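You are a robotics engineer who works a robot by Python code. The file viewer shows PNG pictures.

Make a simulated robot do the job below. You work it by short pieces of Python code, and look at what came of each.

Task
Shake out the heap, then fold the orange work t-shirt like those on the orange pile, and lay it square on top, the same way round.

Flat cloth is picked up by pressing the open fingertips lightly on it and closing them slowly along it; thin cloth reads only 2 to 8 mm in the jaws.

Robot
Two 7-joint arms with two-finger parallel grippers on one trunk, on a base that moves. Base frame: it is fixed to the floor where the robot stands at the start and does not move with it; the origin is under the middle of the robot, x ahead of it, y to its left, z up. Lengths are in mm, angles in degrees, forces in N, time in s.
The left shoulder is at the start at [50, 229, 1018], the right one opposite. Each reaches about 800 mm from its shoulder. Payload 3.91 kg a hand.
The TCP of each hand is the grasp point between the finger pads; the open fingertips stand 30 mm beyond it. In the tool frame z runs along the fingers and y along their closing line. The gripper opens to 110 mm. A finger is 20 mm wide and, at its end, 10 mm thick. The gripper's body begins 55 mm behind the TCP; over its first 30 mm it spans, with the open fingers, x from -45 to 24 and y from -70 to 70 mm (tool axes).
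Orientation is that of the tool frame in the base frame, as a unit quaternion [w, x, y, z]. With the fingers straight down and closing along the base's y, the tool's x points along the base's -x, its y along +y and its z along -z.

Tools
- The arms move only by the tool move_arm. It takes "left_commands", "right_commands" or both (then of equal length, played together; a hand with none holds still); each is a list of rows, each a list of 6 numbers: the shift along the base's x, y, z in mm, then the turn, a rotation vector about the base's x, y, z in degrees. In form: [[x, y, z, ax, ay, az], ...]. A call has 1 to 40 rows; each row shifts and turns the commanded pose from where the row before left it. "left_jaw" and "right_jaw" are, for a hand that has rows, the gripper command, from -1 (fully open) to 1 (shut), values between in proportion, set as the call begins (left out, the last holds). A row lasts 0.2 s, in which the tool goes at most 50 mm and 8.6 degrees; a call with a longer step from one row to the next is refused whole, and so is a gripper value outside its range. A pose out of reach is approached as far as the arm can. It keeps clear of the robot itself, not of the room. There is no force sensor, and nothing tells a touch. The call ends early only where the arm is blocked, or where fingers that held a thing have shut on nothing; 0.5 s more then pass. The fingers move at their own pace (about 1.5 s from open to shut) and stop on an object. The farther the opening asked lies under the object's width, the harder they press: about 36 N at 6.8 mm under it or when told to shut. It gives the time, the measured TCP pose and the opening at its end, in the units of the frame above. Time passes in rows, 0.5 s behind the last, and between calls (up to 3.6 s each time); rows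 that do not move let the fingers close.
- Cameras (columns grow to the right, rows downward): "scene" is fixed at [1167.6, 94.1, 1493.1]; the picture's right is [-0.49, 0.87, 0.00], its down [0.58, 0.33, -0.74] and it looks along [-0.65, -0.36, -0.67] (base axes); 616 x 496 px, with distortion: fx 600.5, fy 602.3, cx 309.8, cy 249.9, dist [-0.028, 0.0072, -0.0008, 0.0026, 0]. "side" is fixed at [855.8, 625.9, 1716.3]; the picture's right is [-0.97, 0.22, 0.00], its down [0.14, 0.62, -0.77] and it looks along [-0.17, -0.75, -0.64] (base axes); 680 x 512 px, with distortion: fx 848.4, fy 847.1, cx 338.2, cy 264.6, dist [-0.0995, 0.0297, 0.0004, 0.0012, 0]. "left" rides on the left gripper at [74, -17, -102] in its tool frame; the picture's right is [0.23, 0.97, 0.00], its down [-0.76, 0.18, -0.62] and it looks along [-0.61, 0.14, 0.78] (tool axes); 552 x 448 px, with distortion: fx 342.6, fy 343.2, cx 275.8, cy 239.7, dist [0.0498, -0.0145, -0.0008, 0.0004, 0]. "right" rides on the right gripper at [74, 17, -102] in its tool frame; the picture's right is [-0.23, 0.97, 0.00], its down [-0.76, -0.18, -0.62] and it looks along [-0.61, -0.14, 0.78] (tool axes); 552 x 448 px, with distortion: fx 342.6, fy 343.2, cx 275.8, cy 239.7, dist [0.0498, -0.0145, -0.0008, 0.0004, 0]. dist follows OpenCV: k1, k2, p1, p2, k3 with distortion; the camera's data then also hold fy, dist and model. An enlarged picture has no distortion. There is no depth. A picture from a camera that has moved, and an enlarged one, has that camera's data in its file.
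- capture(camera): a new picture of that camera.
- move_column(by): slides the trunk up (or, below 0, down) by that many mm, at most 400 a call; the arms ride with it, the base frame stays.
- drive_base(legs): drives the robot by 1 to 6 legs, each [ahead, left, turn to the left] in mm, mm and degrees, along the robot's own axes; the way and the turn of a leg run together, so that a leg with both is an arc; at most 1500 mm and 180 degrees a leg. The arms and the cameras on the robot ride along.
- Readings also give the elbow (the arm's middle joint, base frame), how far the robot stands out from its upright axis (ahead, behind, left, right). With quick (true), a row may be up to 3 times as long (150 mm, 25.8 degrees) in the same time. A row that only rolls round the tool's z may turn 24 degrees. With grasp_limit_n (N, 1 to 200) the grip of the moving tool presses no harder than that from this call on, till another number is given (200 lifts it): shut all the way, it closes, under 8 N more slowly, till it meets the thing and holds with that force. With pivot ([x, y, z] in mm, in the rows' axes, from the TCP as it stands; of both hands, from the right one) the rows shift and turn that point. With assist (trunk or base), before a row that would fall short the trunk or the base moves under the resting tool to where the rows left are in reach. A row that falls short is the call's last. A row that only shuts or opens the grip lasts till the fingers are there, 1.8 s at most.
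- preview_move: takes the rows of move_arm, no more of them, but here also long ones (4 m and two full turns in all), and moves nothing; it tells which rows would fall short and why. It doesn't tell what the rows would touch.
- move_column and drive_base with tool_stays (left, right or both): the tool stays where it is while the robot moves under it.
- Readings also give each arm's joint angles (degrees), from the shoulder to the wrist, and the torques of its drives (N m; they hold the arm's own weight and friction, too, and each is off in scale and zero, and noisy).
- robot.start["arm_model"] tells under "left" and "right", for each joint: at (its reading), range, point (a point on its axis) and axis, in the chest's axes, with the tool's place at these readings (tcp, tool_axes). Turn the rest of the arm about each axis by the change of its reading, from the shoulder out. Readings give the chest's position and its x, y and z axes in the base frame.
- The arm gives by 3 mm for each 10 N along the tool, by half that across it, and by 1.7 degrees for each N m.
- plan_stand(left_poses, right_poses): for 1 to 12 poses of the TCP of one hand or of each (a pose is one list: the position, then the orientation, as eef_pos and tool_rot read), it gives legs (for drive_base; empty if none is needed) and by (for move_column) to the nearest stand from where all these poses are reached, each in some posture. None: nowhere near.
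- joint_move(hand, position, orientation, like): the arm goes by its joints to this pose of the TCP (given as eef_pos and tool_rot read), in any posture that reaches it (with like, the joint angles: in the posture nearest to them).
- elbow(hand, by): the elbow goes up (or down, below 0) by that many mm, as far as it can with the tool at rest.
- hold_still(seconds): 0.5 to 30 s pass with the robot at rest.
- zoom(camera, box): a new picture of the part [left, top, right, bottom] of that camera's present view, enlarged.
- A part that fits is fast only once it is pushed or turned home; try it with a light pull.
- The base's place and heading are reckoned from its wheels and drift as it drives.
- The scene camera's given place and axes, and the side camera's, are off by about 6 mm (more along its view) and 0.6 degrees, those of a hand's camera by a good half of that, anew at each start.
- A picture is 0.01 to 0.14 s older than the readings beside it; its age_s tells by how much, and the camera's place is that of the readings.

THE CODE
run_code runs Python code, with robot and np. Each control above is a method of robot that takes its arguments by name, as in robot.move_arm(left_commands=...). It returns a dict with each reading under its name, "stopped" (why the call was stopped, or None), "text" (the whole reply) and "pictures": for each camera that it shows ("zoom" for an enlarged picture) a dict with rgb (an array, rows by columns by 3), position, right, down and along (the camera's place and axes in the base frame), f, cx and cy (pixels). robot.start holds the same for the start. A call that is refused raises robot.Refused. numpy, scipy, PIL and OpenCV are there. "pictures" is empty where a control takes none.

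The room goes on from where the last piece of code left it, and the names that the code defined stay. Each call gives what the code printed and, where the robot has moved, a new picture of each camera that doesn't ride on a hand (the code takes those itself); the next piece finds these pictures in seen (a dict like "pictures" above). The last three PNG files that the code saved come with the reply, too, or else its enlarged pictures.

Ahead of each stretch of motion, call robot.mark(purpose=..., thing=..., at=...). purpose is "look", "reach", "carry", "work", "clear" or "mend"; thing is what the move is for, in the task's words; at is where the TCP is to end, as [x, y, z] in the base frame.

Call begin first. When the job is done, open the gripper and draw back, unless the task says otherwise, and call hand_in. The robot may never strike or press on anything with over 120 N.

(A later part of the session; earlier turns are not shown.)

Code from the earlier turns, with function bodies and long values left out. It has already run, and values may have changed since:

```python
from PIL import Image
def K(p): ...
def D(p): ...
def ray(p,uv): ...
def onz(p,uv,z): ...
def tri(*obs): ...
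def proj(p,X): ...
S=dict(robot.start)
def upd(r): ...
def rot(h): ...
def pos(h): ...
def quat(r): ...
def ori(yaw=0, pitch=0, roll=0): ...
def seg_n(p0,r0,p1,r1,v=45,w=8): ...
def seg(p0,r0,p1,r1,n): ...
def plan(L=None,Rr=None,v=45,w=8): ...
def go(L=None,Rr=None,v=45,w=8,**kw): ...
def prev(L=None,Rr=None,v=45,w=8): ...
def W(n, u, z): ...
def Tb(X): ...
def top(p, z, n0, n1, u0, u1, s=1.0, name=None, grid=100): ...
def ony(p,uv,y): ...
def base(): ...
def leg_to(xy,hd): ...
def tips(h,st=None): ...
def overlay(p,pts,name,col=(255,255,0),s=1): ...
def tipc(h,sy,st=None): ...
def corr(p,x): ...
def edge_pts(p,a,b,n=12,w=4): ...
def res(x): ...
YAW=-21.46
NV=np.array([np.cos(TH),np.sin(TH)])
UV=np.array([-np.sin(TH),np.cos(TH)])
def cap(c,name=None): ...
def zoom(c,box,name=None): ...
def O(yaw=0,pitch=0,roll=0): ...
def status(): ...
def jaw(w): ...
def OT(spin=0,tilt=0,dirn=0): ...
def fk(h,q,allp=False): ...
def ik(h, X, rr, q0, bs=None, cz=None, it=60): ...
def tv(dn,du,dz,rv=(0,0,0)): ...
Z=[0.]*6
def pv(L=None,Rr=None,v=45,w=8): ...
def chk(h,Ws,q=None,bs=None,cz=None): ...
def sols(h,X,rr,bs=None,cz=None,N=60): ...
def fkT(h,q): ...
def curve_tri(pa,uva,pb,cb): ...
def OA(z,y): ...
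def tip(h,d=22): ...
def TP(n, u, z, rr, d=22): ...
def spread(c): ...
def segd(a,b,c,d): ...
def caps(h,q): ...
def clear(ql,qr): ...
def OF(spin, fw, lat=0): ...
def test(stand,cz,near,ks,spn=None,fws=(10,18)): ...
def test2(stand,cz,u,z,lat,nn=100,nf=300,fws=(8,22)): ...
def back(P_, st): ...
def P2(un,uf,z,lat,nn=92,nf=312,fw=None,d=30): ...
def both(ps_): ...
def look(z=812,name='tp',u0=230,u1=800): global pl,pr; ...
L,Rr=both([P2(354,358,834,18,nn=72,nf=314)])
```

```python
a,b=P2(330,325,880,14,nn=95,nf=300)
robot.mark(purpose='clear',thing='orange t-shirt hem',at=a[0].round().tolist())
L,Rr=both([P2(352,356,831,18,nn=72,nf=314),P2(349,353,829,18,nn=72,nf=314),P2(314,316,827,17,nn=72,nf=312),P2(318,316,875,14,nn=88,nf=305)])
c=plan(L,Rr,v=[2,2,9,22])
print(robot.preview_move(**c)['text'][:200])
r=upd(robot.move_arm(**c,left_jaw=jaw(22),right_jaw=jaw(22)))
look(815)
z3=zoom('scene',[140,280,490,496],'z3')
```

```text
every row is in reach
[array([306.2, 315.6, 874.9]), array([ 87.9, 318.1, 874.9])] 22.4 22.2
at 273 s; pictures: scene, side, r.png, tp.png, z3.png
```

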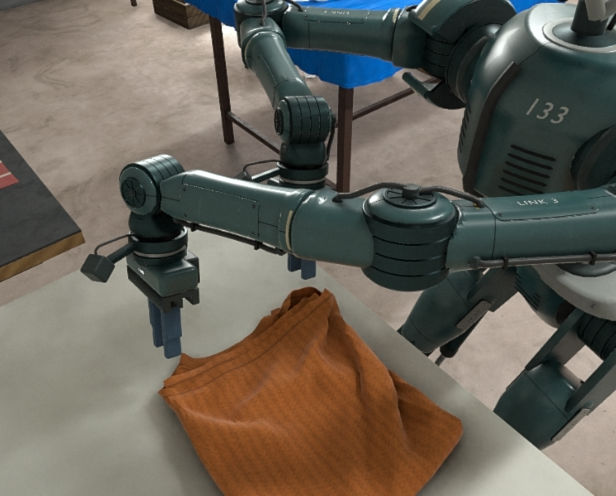

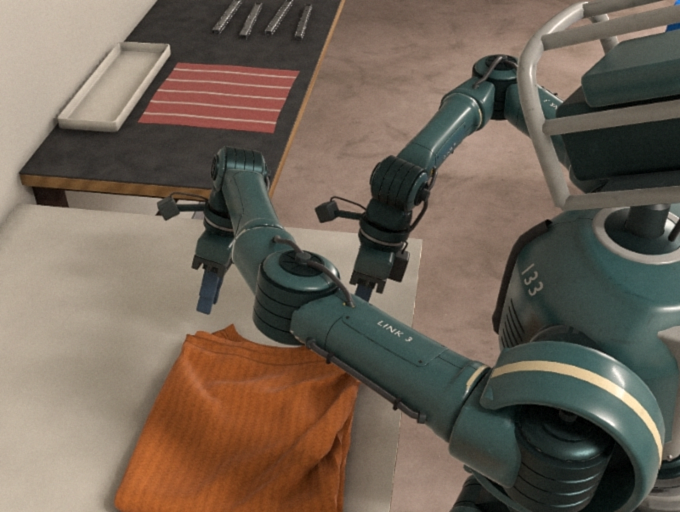

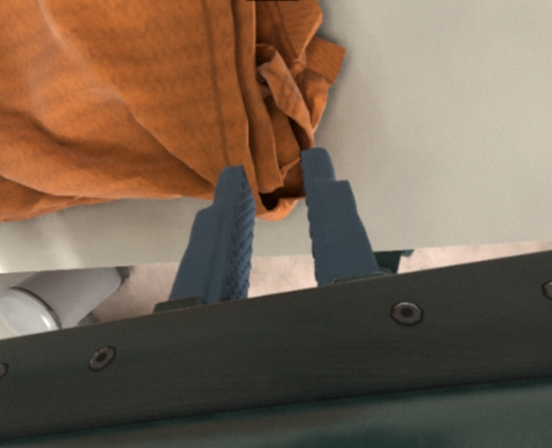

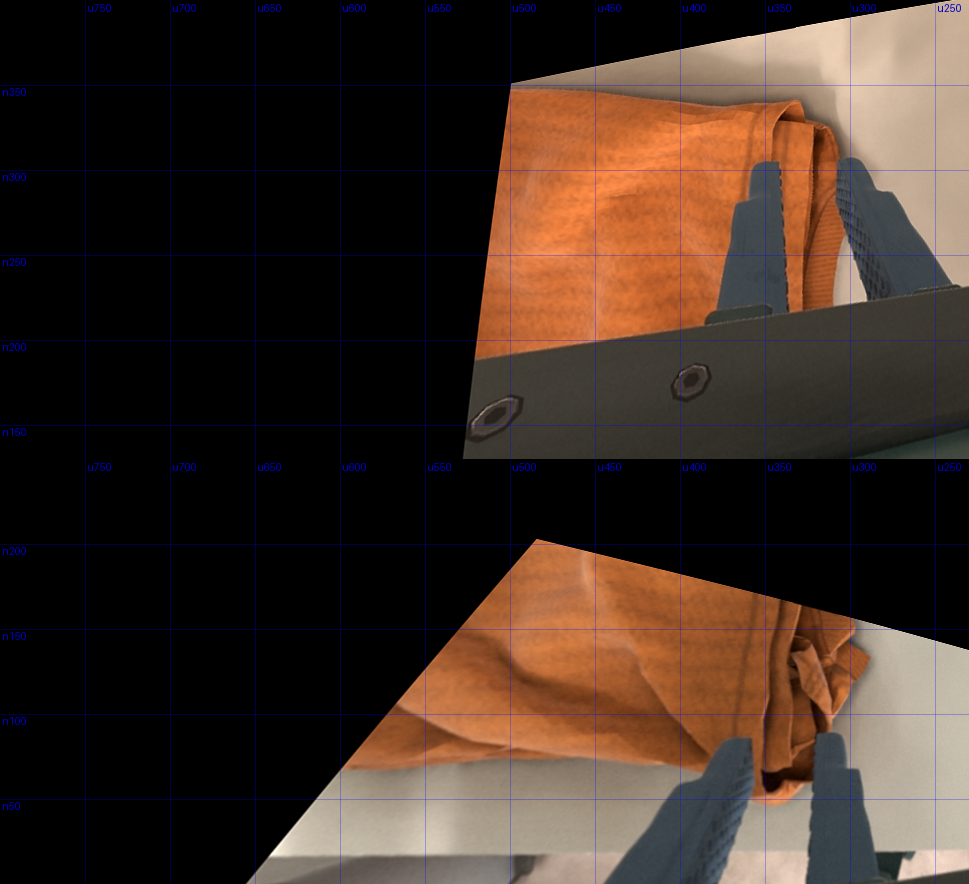

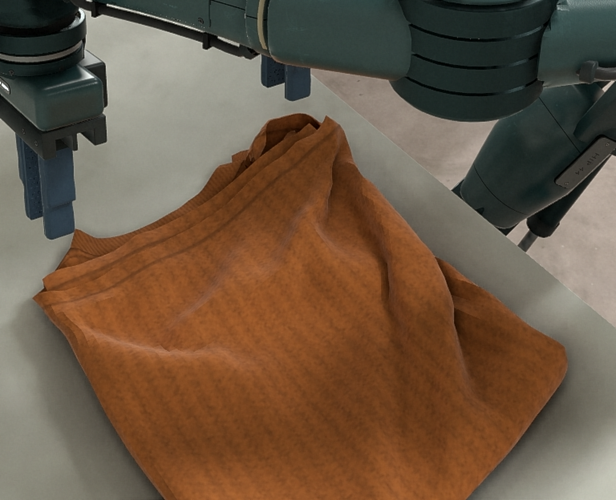

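```python
zs=zoom('scene',[270,275,480,480],'z1')
zd=zoom('side',[240,350,380,512],'z2')
zr=zoom('right',[190,0,400,240],'z3')
```

```text
at 273 s; pictures: z1.png, z2.png, z3.png
```

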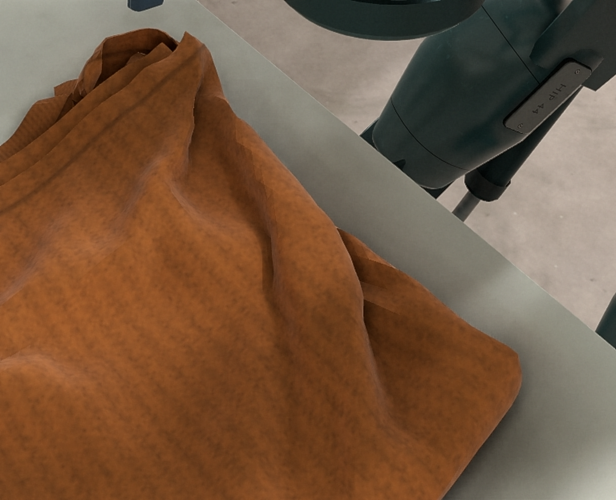

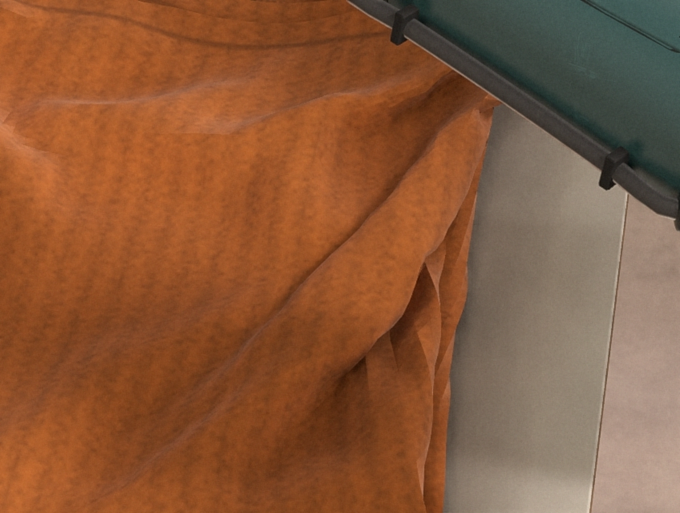

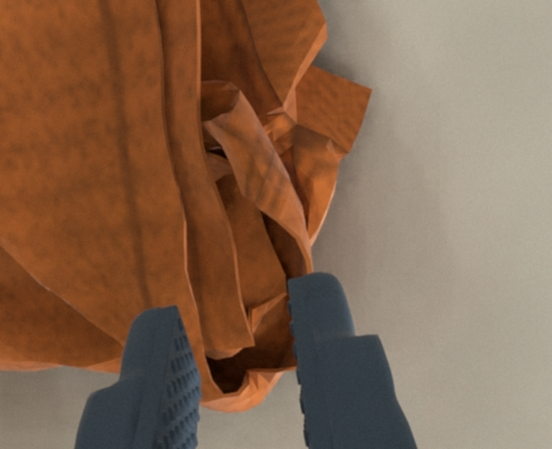

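```python
zs2=zoom('scene',[140,270,480,496]); zd2=zoom('side',[100,300,380,512])
a=top(zs2,815,20,390,250,690,2,None,grid=50); b=top(zd2,815,20,390,250,690,2,None,grid=50)
im=Image.new('RGB',(a.width*2,a.height));im.paste(a,(0,0));im.paste(b,(a.width,0));im.save('tp.png')
zl=zoom('left',[200,60,400,300],'z3')
z4=zoom('scene',[270,275,360,350],'z4')
```

```text
at 273 s; pictures: tp.png, z3.png, z4.png
```

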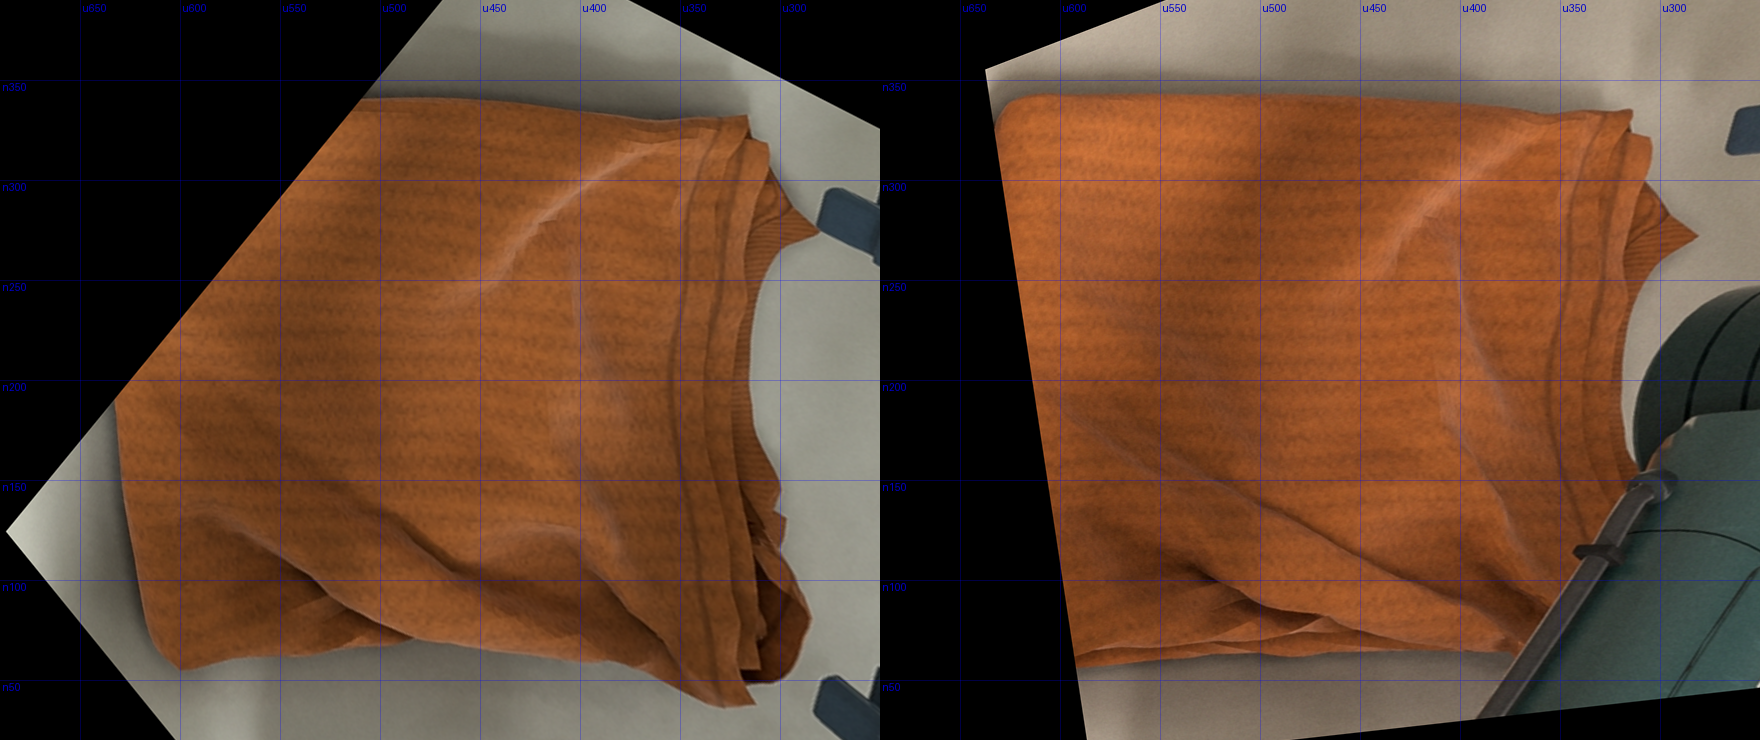

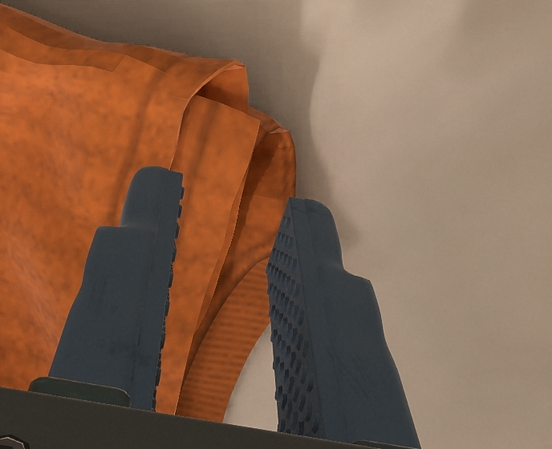

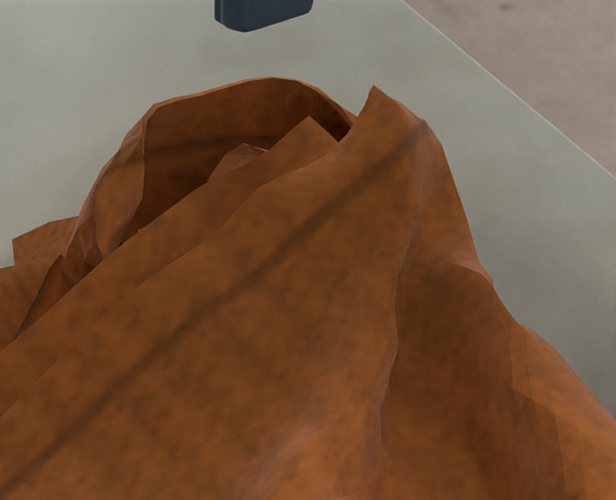

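```python
print(test2((-258,481,-15.5),1100,335,803,7,100,303,(4,4)))
a,b=P2(337,335,803,7,nn=100,nf=303,fw=4)
robot.mark(purpose='reach',thing='folded orange t-shirt at both shoulders',at=a[0].round().tolist())
L,Rr=both([P2(333,331,868,9,nn=98,nf=303,fw=6),P2(337,335,846,7,nn=100,nf=303,fw=4)])
c=plan(L,Rr,v=[8,12],w=4)
print(robot.preview_move(**plan(L+[a],Rr+[b]))['text'][:200])
r=upd(robot.move_arm(**c,left_jaw=jaw(66),right_jaw=jaw(66)))
status()
pl=cap('left','l'); pr=cap('right','r')
def look2(z,nl=(250,360),nr=(40,150),u=(270,400),name='tp',s=4):
    a=top(pl,z,*nl,*u,s,None,grid=25); b=top(pr,z,*nr,*u,s,None,grid=25)
    im=Image.new('RGB',(a.width*2,max(a.height,b.height)));im.paste(a,(0,0));im.paste(b,(a.width,0));im.save(name+'.png')
look2(810)
```

```text
(True, 42)
every row is in reach
left nuz [300.4, 331.7, 875.6] z [0.07, 0.12, -0.99] y [0.0, -0.99, -0.12] grip 65.5 q [89.8, -3.0, -98.7, 46.1, -90.5, 88.0, 64.8] elb [140.0, 570.0, 1095.0]
right nuz [97.7, 333.6, 875.8] z [0.07, 0.12, -0.99] y [-0.01, -0.99, -0.12] grip 65.7 q [88.6, 30.1, -95.2, 114.9, -95.0, 77.2, 70.3] elb [-39.0, 38.0, 1091.0]
base nu [-258.5  481. ] yaw -15.5 chest z 1099.1 t 274.4 out [660.0, 300.0, 300.0, 430.0]
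at 274 s; pictures: scene, side, l.png, r.png, tp.png
```

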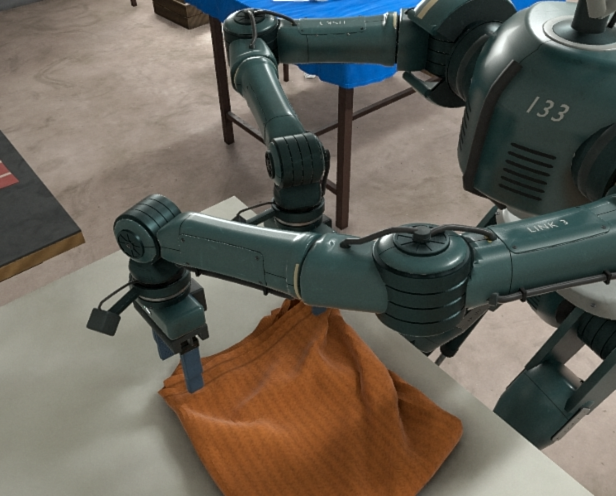

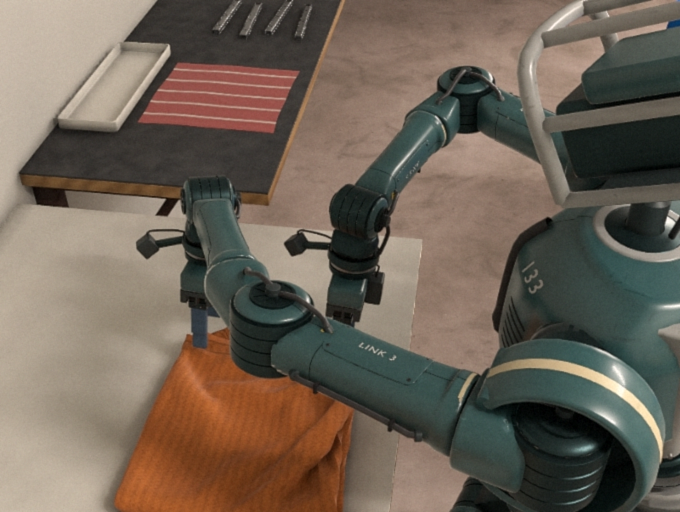

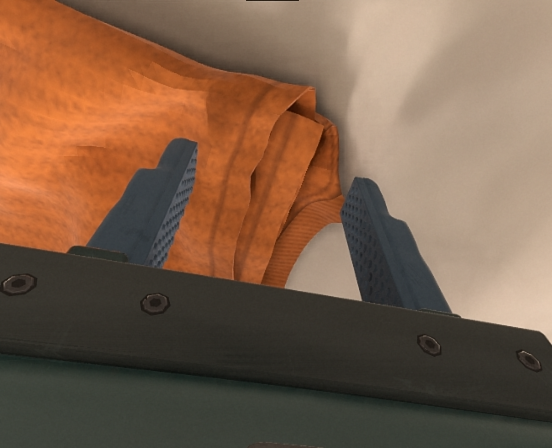

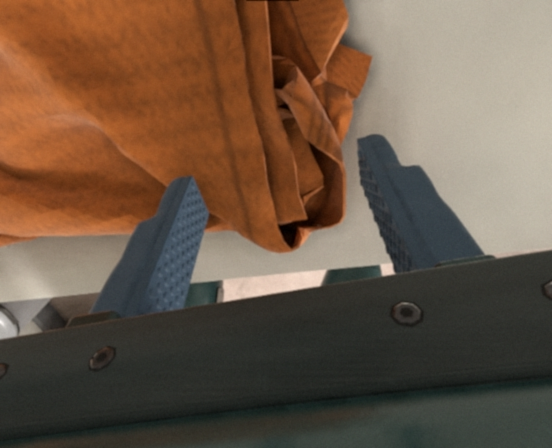

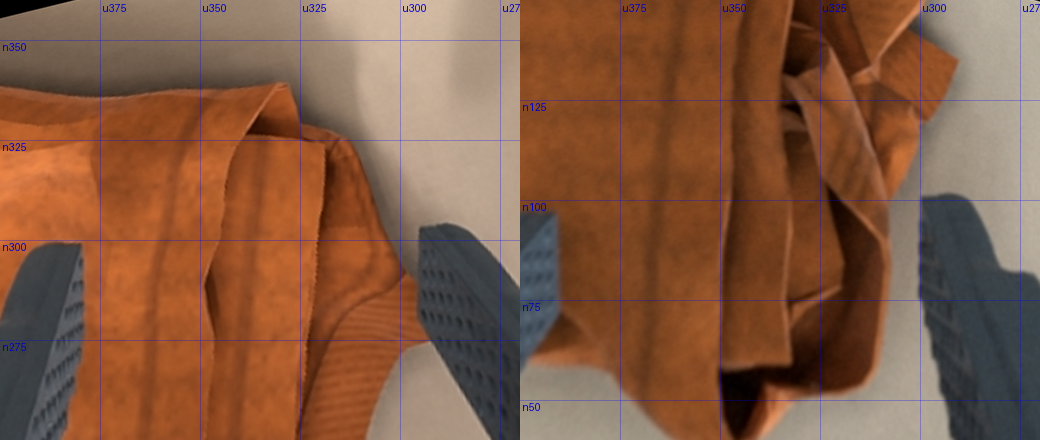

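```python
def P3(near,far,lat,fw): return TP(*far,OF(180,fw,lat),30),TP(*near,OF(-180,fw,lat),30)
L,Rr=both([P3((106,339,815),(302,338,817),7,4),P3((106,339,800.5),(302,338,803),7,4)])
go(L,Rr,v=[16,5])
print([tip(h,30).round(1) for h in('left','right')])
pl=cap('left','l'); pr=cap('right','r')
```

```text
[array([302.9, 337.4, 807.3]), array([106.5, 339.1, 804. ])]
at 276 s; pictures: scene, side, l.png, r.png
```

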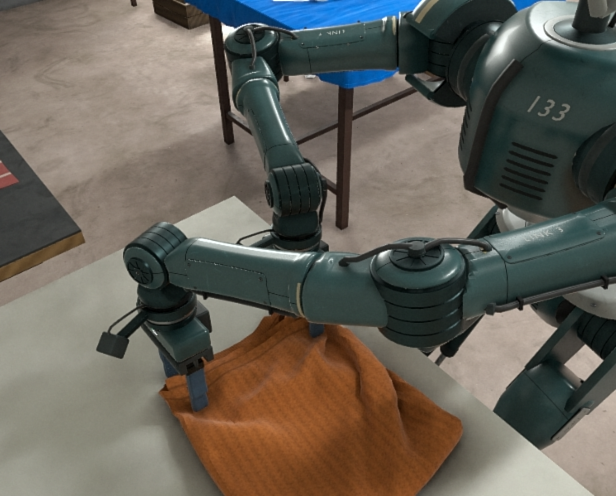

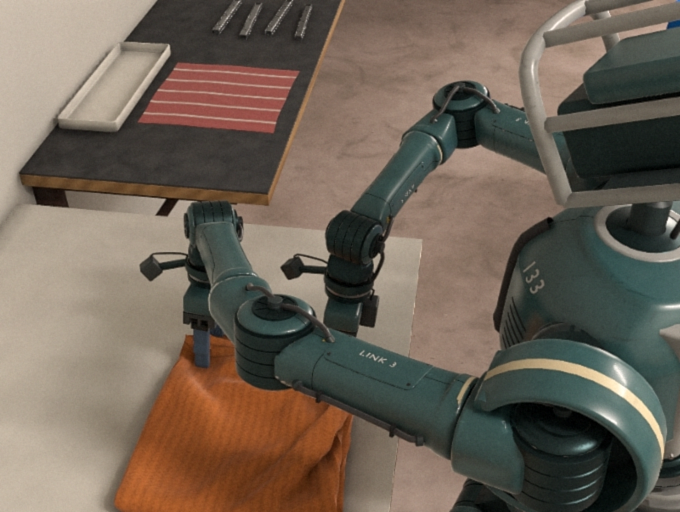

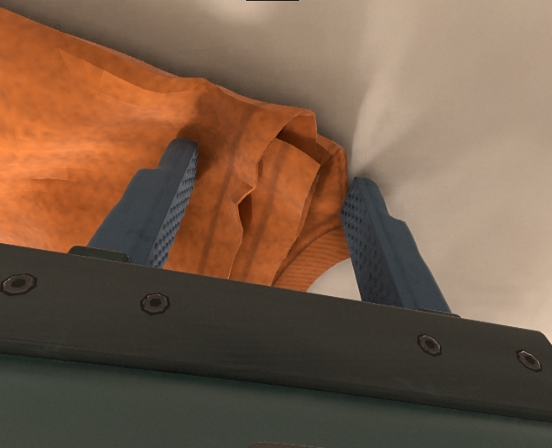

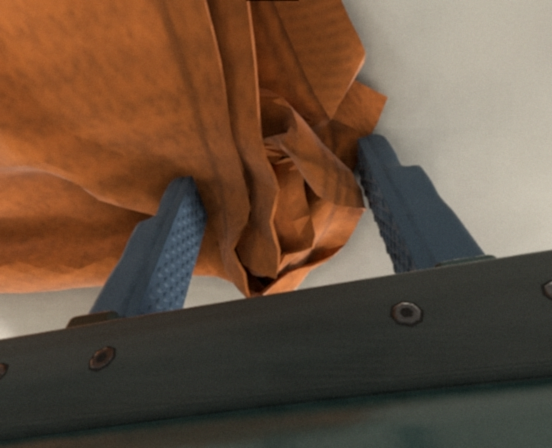

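```python
rows=[tv(0,-0.7,-0.15,(1.2,0,0))]*3
r=upd(robot.move_arm(left_commands=rows,right_commands=rows,left_jaw=jaw(34),right_jaw=jaw(34),grasp_limit_n=20))
print([tip(h,30).round(1) for h in('left','right')],S['left_grip_width'],S['right_grip_width'])
pl=cap('left'); pr=cap('right')
zl=zoom('left',[150,60,400,300],'z1'); zr=zoom('right',[150,50,410,300],'z2'); z4=zoom('scene',[140,320,240,420],'z4')
```

```text
[array([302. , 337.1, 806.8]), array([106.5, 339.1, 803.9])] 33.6 36.3
at 278 s; pictures: scene, side, z1.png, z2.png, z4.png
```

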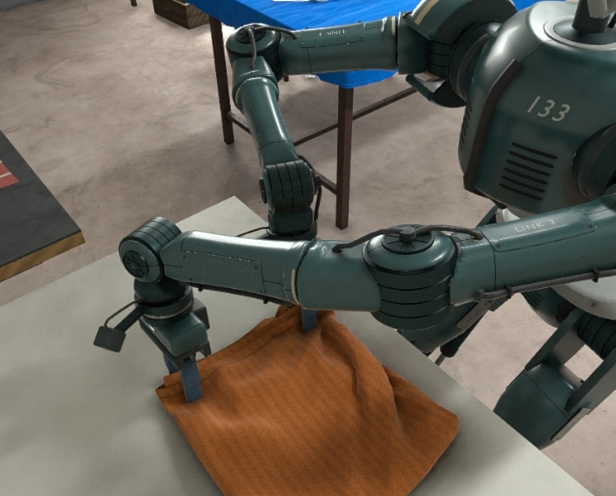

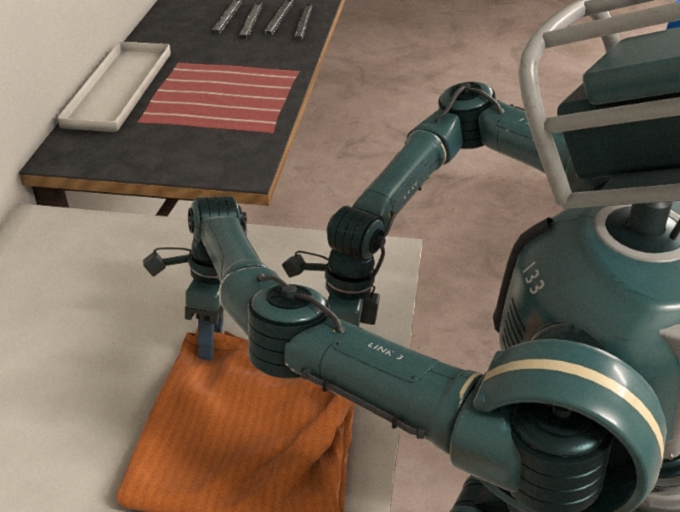

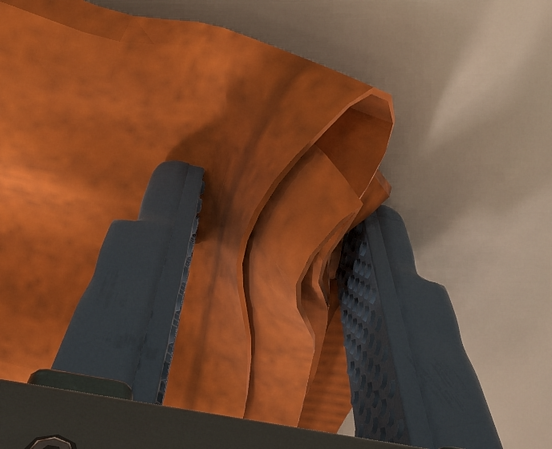

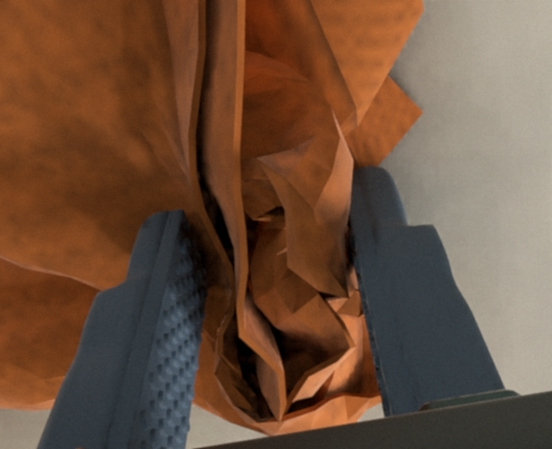

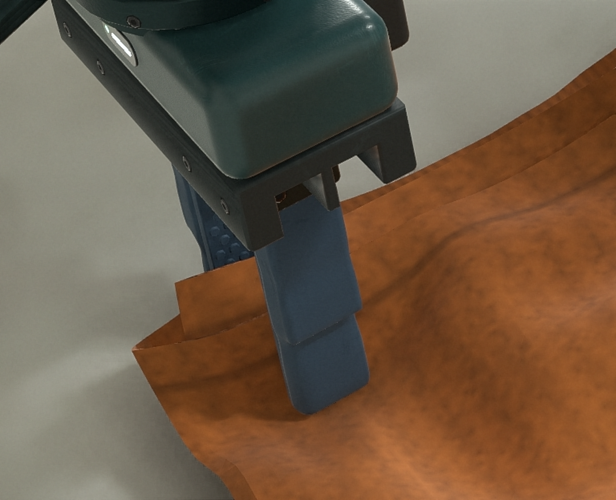

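```python
rows=[tv(0,-0.5,-0.1,(1.0,0,0))]*3+[Z]*2
r=upd(robot.move_arm(left_commands=rows,right_commands=rows,left_jaw=1,right_jaw=1,grasp_limit_n=200))
print([tip(h,30).round(1) for h in('left','right')],S['left_grip_width'],S['right_grip_width'])
pl=cap('left'); pr=cap('right')
zl=zoom('left',[150,60,400,300],'z1'); zr=zoom('right',[150,50,410,300],'z2')
zs2=zoom('scene',[140,270,480,496]); zd2=zoom('side',[100,300,380,512])
a=top(zs2,815,20,390,250,690,2,None,grid=50); b=top(zd2,815,20,390,250,690,2,None,grid=50)
im=Image.new('RGB',(a.width*2,a.height));im.paste(a,(0,0));im.paste(b,(a.width,0));im.save('tp.png')
```

```text
[array([302.7, 337.8, 808.1]), array([106.8, 339.7, 805.8])] 7.8 9.9
at 280 s; pictures: scene, side, z1.png, z2.png, tp.png
```

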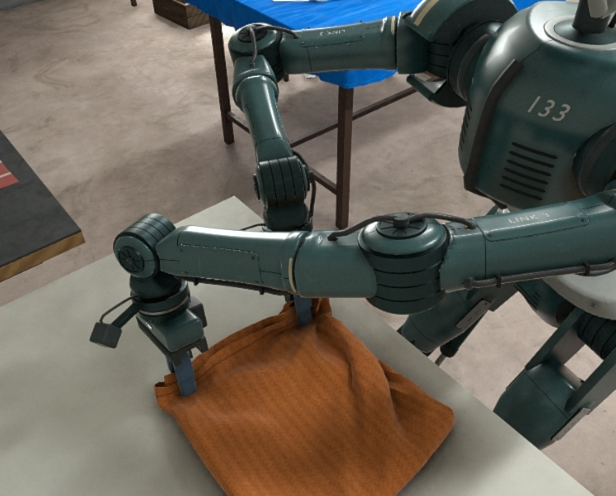

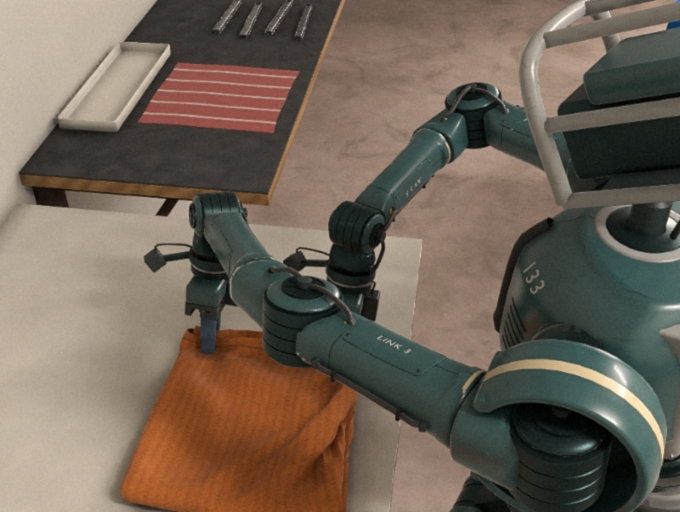

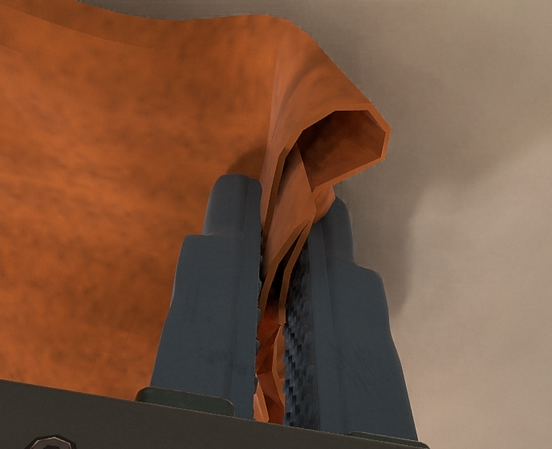

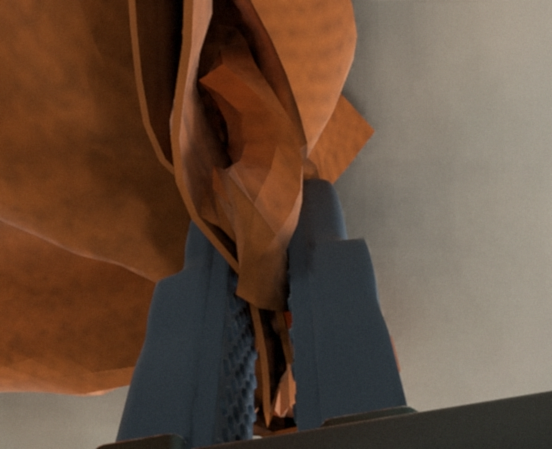

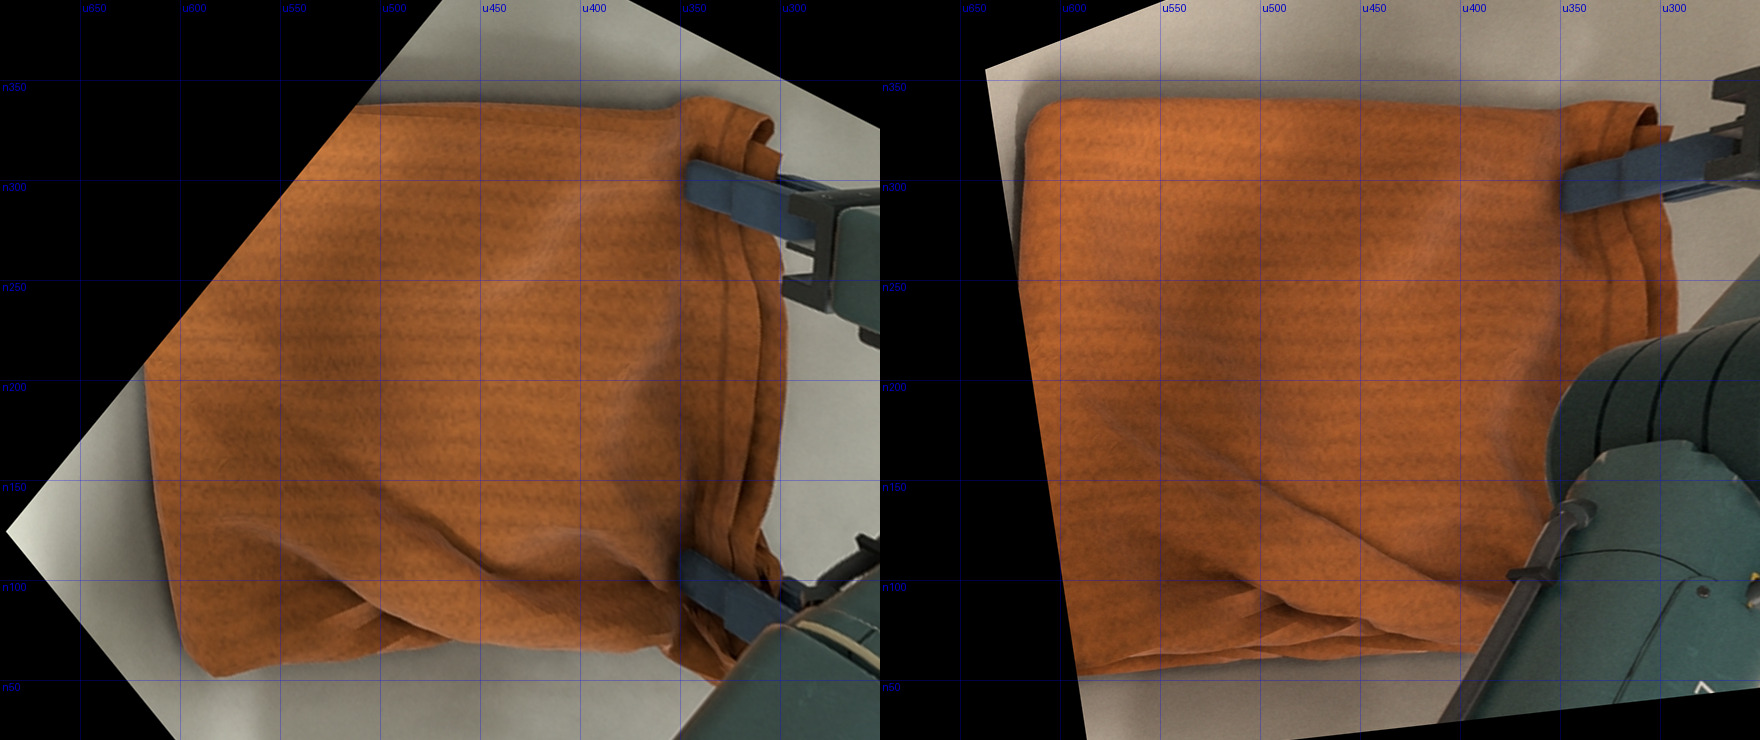

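```python
a,b=P3((106,1030,865),(302,1030,865),-5,6)
robot.mark(purpose='carry',thing='folded orange t-shirt onto the orange pile',at=a[0].round().tolist())
L,Rr=both([P3((106,344,835),(303,342,837),13,4),P3((105,385,905),(304,383,905),10,5)])
go(L,Rr,v=[15,24])
print([tip(h,30).round(1) for h in('left','right')],S['left_grip_width'],S['right_grip_width'])
pl=cap('left','l'); pr=cap('right','r'); z4=zoom('scene',[140,270,480,496],'z4')
```

```text
[array([303.9, 382.8, 900.2]), array([104.3, 383.7, 900.4])] 7.4 8.6
at 283 s; pictures: scene, side, l.png, r.png, z4.png
```

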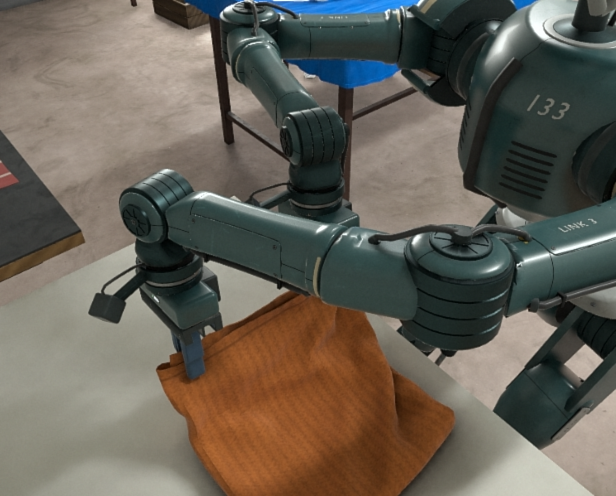

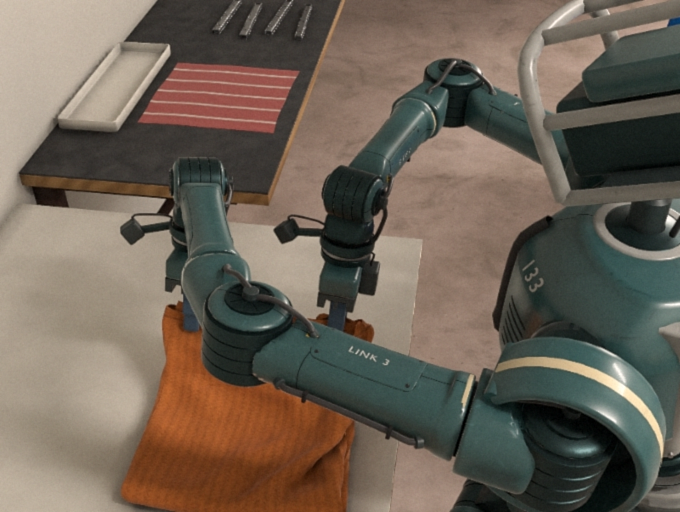

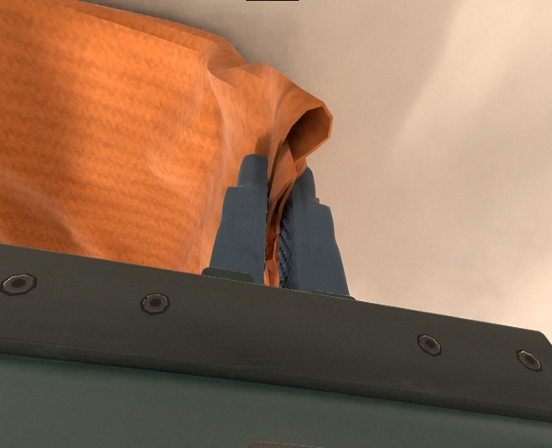

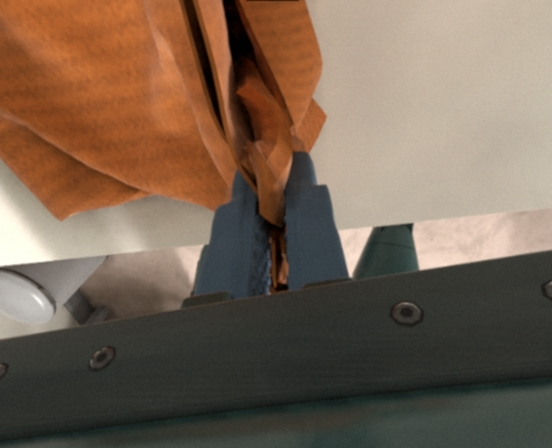

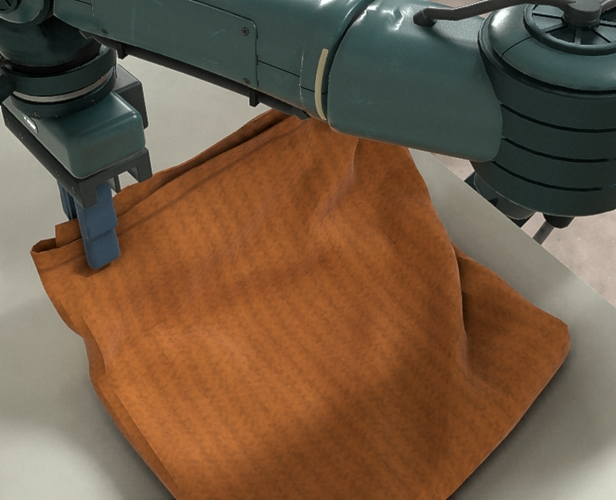

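```python
for cz,z in ((1100,1030),(1220,1150),(1220,860)):
  for fws in ((6,6),(10,8)):
    for lat in (-15,-8,0,8):
        o=[]
        for rel in range(-280,161,40):
            ok,c=test2((-254,0,-15),cz,rel,z,lat,104,304,fws)
            o.append(f'{c:4d}' if ok else '   .')
        print(cz,f'{z:4d}',fws[0],f'{lat:3d}',''.join(o))
print('               ',''.join(f'{r:4d}' for r in range(-280,161,40)))
```

```text
1100 1030 6 -15    .  39  39  39  39  39  39  39  39   .   .   .
1100 1030 6  -8    .   .  39  39  39  39  39  39  39  39   .   .
1100 1030 6   0    .   .   .  39  39  39  39  39  39  39   .   .
1100 1030 6   8    .   .   .  29  37  39  39  39  39  38  35   .
1100 1030 10 -15    .  43  42  43  43  43  43  43  42   .   .   .
1100 1030 10  -8    .   .  43  43  43  43  43  43  43  43   .   .
1100 1030 10   0    .   .  33  43  43  43  43  43  43  41  38   .
1100 1030 10   8    .   .   .  32  39  42  42  43  41  39  35   .
1220 1150 6 -15    .  39  39  39  39  39  39  39  39   .   .   .
1220 1150 6  -8    .   .  39  39  39  39  39  39  39  39   .   .
1220 1150 6   0    .   .   .  39  39  39  39  39  39  39   .   .
1220 1150 6   8    .   .   .  29  37  39  39  39  39  38  35   .
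1220 1150 10 -15    .  43  42  43  43  43  43  43  42   .   .   .
1220 1150 10  -8    .   .  43  43  43  43  43  43  43  43   .   .
1220 1150 10   0    .   .  33  43  43  43  43  43  43  41  38   .
1220 1150 10   8    .   .   .  32  39  42  42  43  41  39  35   .
1220  860 6 -15    .  39  39  39  39  39  39  39  39   .   .   .
1220  860 6  -8    .   .  39  39  39  39  39  39  39  39   .   .
1220  860 6   0    .   .   .  39  39  39  39  39  39  39   .   .
1220  860 6   8    .   .   .  39  39  39  39  39  39  39  39   .
1220  860 10 -15    .  43  42  43  43  42  43  43  43   .   .   .
1220  860 10  -8    .   .  43  43  43  43  42  43  43  43   .   .
1220  860 10   0    .   .  43  43  43  43  43  42  43  43  43   .
1220  860 10   8    .   .   .  43  43  43  43  43  42  43  43   .
                -280-240-200-160-120 -80 -40   0  40  80 120 160
at 283 s; pictures: none, as the robot has not moved
```

```python
L,Rr=both([P3((104,548,1045),(305,546,1045),-8,8)])
print(robot.preview_move(**plan(L,Rr,v=28))['text'][:200])
go(L,Rr,v=28)
r=upd(robot.move_column(by=105))
status()
print([tip(h,30).round(1) for h in('left','right')],S['left_grip_width'],S['right_grip_width'])
pl=cap('left','l'); pr=cap('right','r')
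```

```text
every row is in reach
left nuz [301.0, 550.4, 1178.1] z [0.14, -0.14, -0.98] y [0.0, -0.99, 0.14] grip 7.4 q [107.7, 44.1, -86.6, 88.5, -80.6, 95.3, 62.2] elb [123.0, 820.0, 1278.0]
right nuz [100.2, 551.9, 1178.4] z [0.14, -0.13, -0.98] y [0.01, -0.99, 0.14] grip 8.4 q [117.6, -17.6, -84.5, 76.4, -73.0, 99.3, 78.6] elb [6.0, 286.0, 1341.0]
base nu [-258.5  481. ] yaw -15.5 chest z 1205.2 t 287.0 out [590.0, 300.0, 490.0, 300.0]
[array([ 305.2,  546.3, 1148.7]), array([ 104.4,  547.9, 1149. ])] 7.4 8.4
at 288 s; pictures: scene, side, l.png, r.png
```

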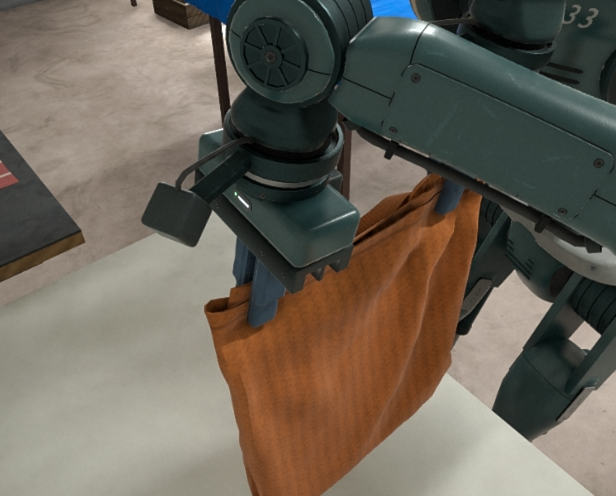

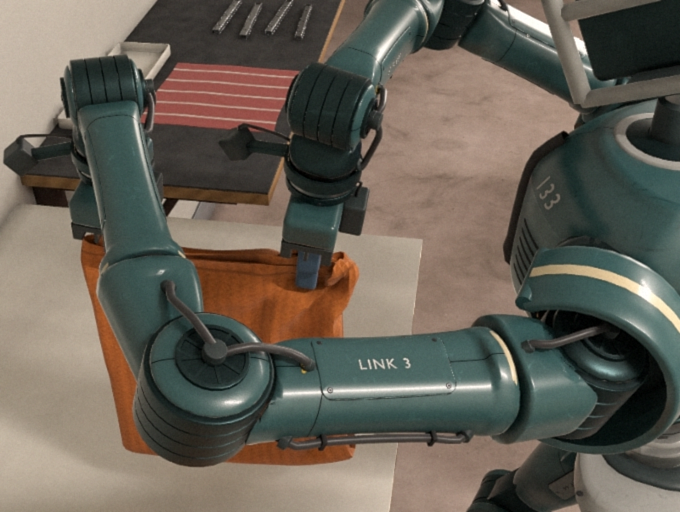

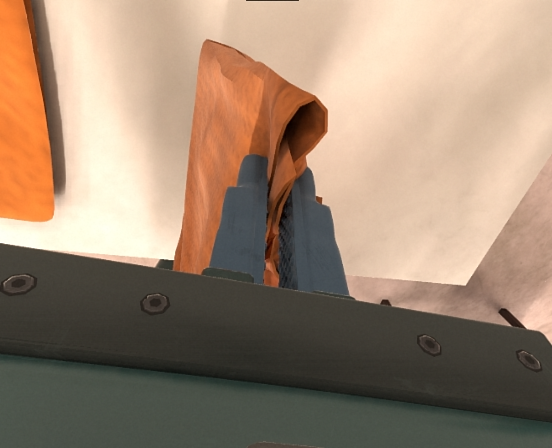

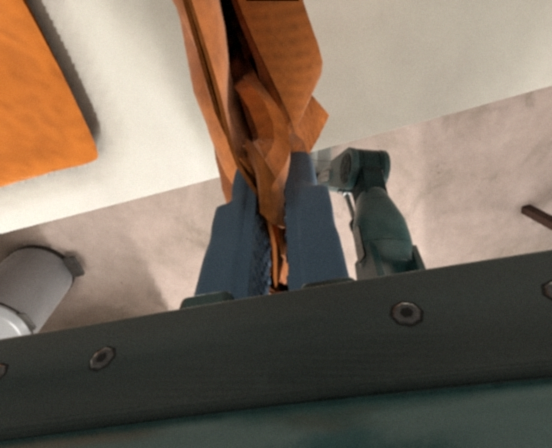

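```python
ps=cap('scene'); pd=cap('side')
X,e=tri((pl,(207,41)),(pd,(125,450)));print('far bottom',Tb(X).round(1),e)
X,e=tri((ps,(451,372)),(pd,(353,457)));print('near bottom',Tb(X).round(1),e)
X,e=tri((ps,(206,304)),(pd,(83,240)));print('far top',Tb(X).round(1),e)
def onu(p,uv,u):
    o,d=ray(p,uv);o2=Tb(o);d2=np.array([d[:2]@NV,d[:2]@UV,d[2]]);return o2+d2*(u-o2[1])/d2[1]
for nm,p,uv in [('sc bot',ps,(325,490)),('sc bot',ps,(400,428)),('sc near',ps,(451,372)),('sd bot',pd,(250,463)),('sd far',pd,(125,450)),('sd near',pd,(353,457)),('sd near top',pd,(358,268)),('sc tipL',ps,(257,326)),('sd tipR',pd,(306,289))]:
    print(nm,onu(p,uv,552).round(1))
z1=zoom('scene',[190,160,500,496],'z1')
for nm,p,uv,z in [('pile near',pr,(97,158),830),('pile near L',pl,(53,218),830),('edge',pr,(50,221),797),('edge',pr,(520,90),797),('tblcorner',pl,(467,286),797)]:
    print(nm,Tb(onz(p,uv,z)).round(1))
```

```text
far bottom [336.1 577.1 864.2] [2.7, 2.7]
near bottom [ 50.6 564.4 884.9] [6.1, 6.1]
far top [ 339.   539.1 1174. ] [3.7, 3.7]
sc bot [239.5 552.  790.6]
sc bot [112.8 552.  795.7]
sc near [ 23.8 552.  838.1]
sd bot [180.3 552.  839.5]
sd far [347.8 552.  831.5]
sd near [ 49.3 552.  878. ]
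sd near top [  48.   552.  1178.5]
sc tipL [ 308.   552.  1144.3]
sd tipR [ 100.8  552.  1143.9]
pile near [ 76.9 754.7 830. ]
pile near L [ 84.1 751.5 830. ]
edge [  1.2 875.  797. ]
edge [ 15.1 175.8 797. ]
tblcorner [  8.8  -4.9 797. ]
at 288 s; pictures: z1.png
```

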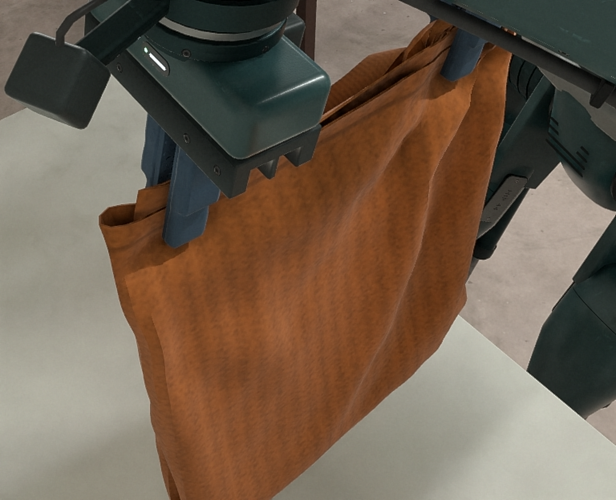

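```python
robot.mark(purpose='carry',thing='folded orange t-shirt onto the orange pile',at=W(305,742,1178).round().tolist())
r=upd(robot.drive_base(legs=[leg_to(W(-256,672,0),YAW-15.5)]))
status()
print([tip(h,30).round(1) for h in('left','right')],S['left_grip_width'],S['right_grip_width'])
pl=cap('left','l'); pr=cap('right','r')
a=top(pl,833,0,420,640,1160,1.5,None,grid=50); b=top(pr,833,-10,410,640,1160,1.5,None,grid=50)
im=Image.new('RGB',(a.width*2,a.height));im.paste(a,(0,0));im.paste(b,(a.width,0));im.save('tp.png')
```

```text
left nuz [304.4, 742.7, 1178.5] z [0.14, -0.14, -0.98] y [0.01, -0.99, 0.14] grip 7.4 q [107.7, 44.1, -86.5, 88.5, -80.6, 95.3, 62.1] elb [126.0, 1013.0, 1278.0]
right nuz [103.2, 744.4, 1179.1] z [0.14, -0.14, -0.98] y [0.01, -0.99, 0.14] grip 8.4 q [117.7, -17.6, -84.5, 76.3, -73.0, 99.3, 78.6] elb [10.0, 478.0, 1341.0]
base nu [-254.9  669.7] yaw -15.5 chest z 1205.0 t 290.2 out [590.0, 300.0, 490.0, 300.0]
[array([ 308.5,  738.7, 1149.1]), array([ 107.4,  740.3, 1149.7])] 7.4 8.4
at 292 s; pictures: scene, side, l.png, r.png, tp.png
```

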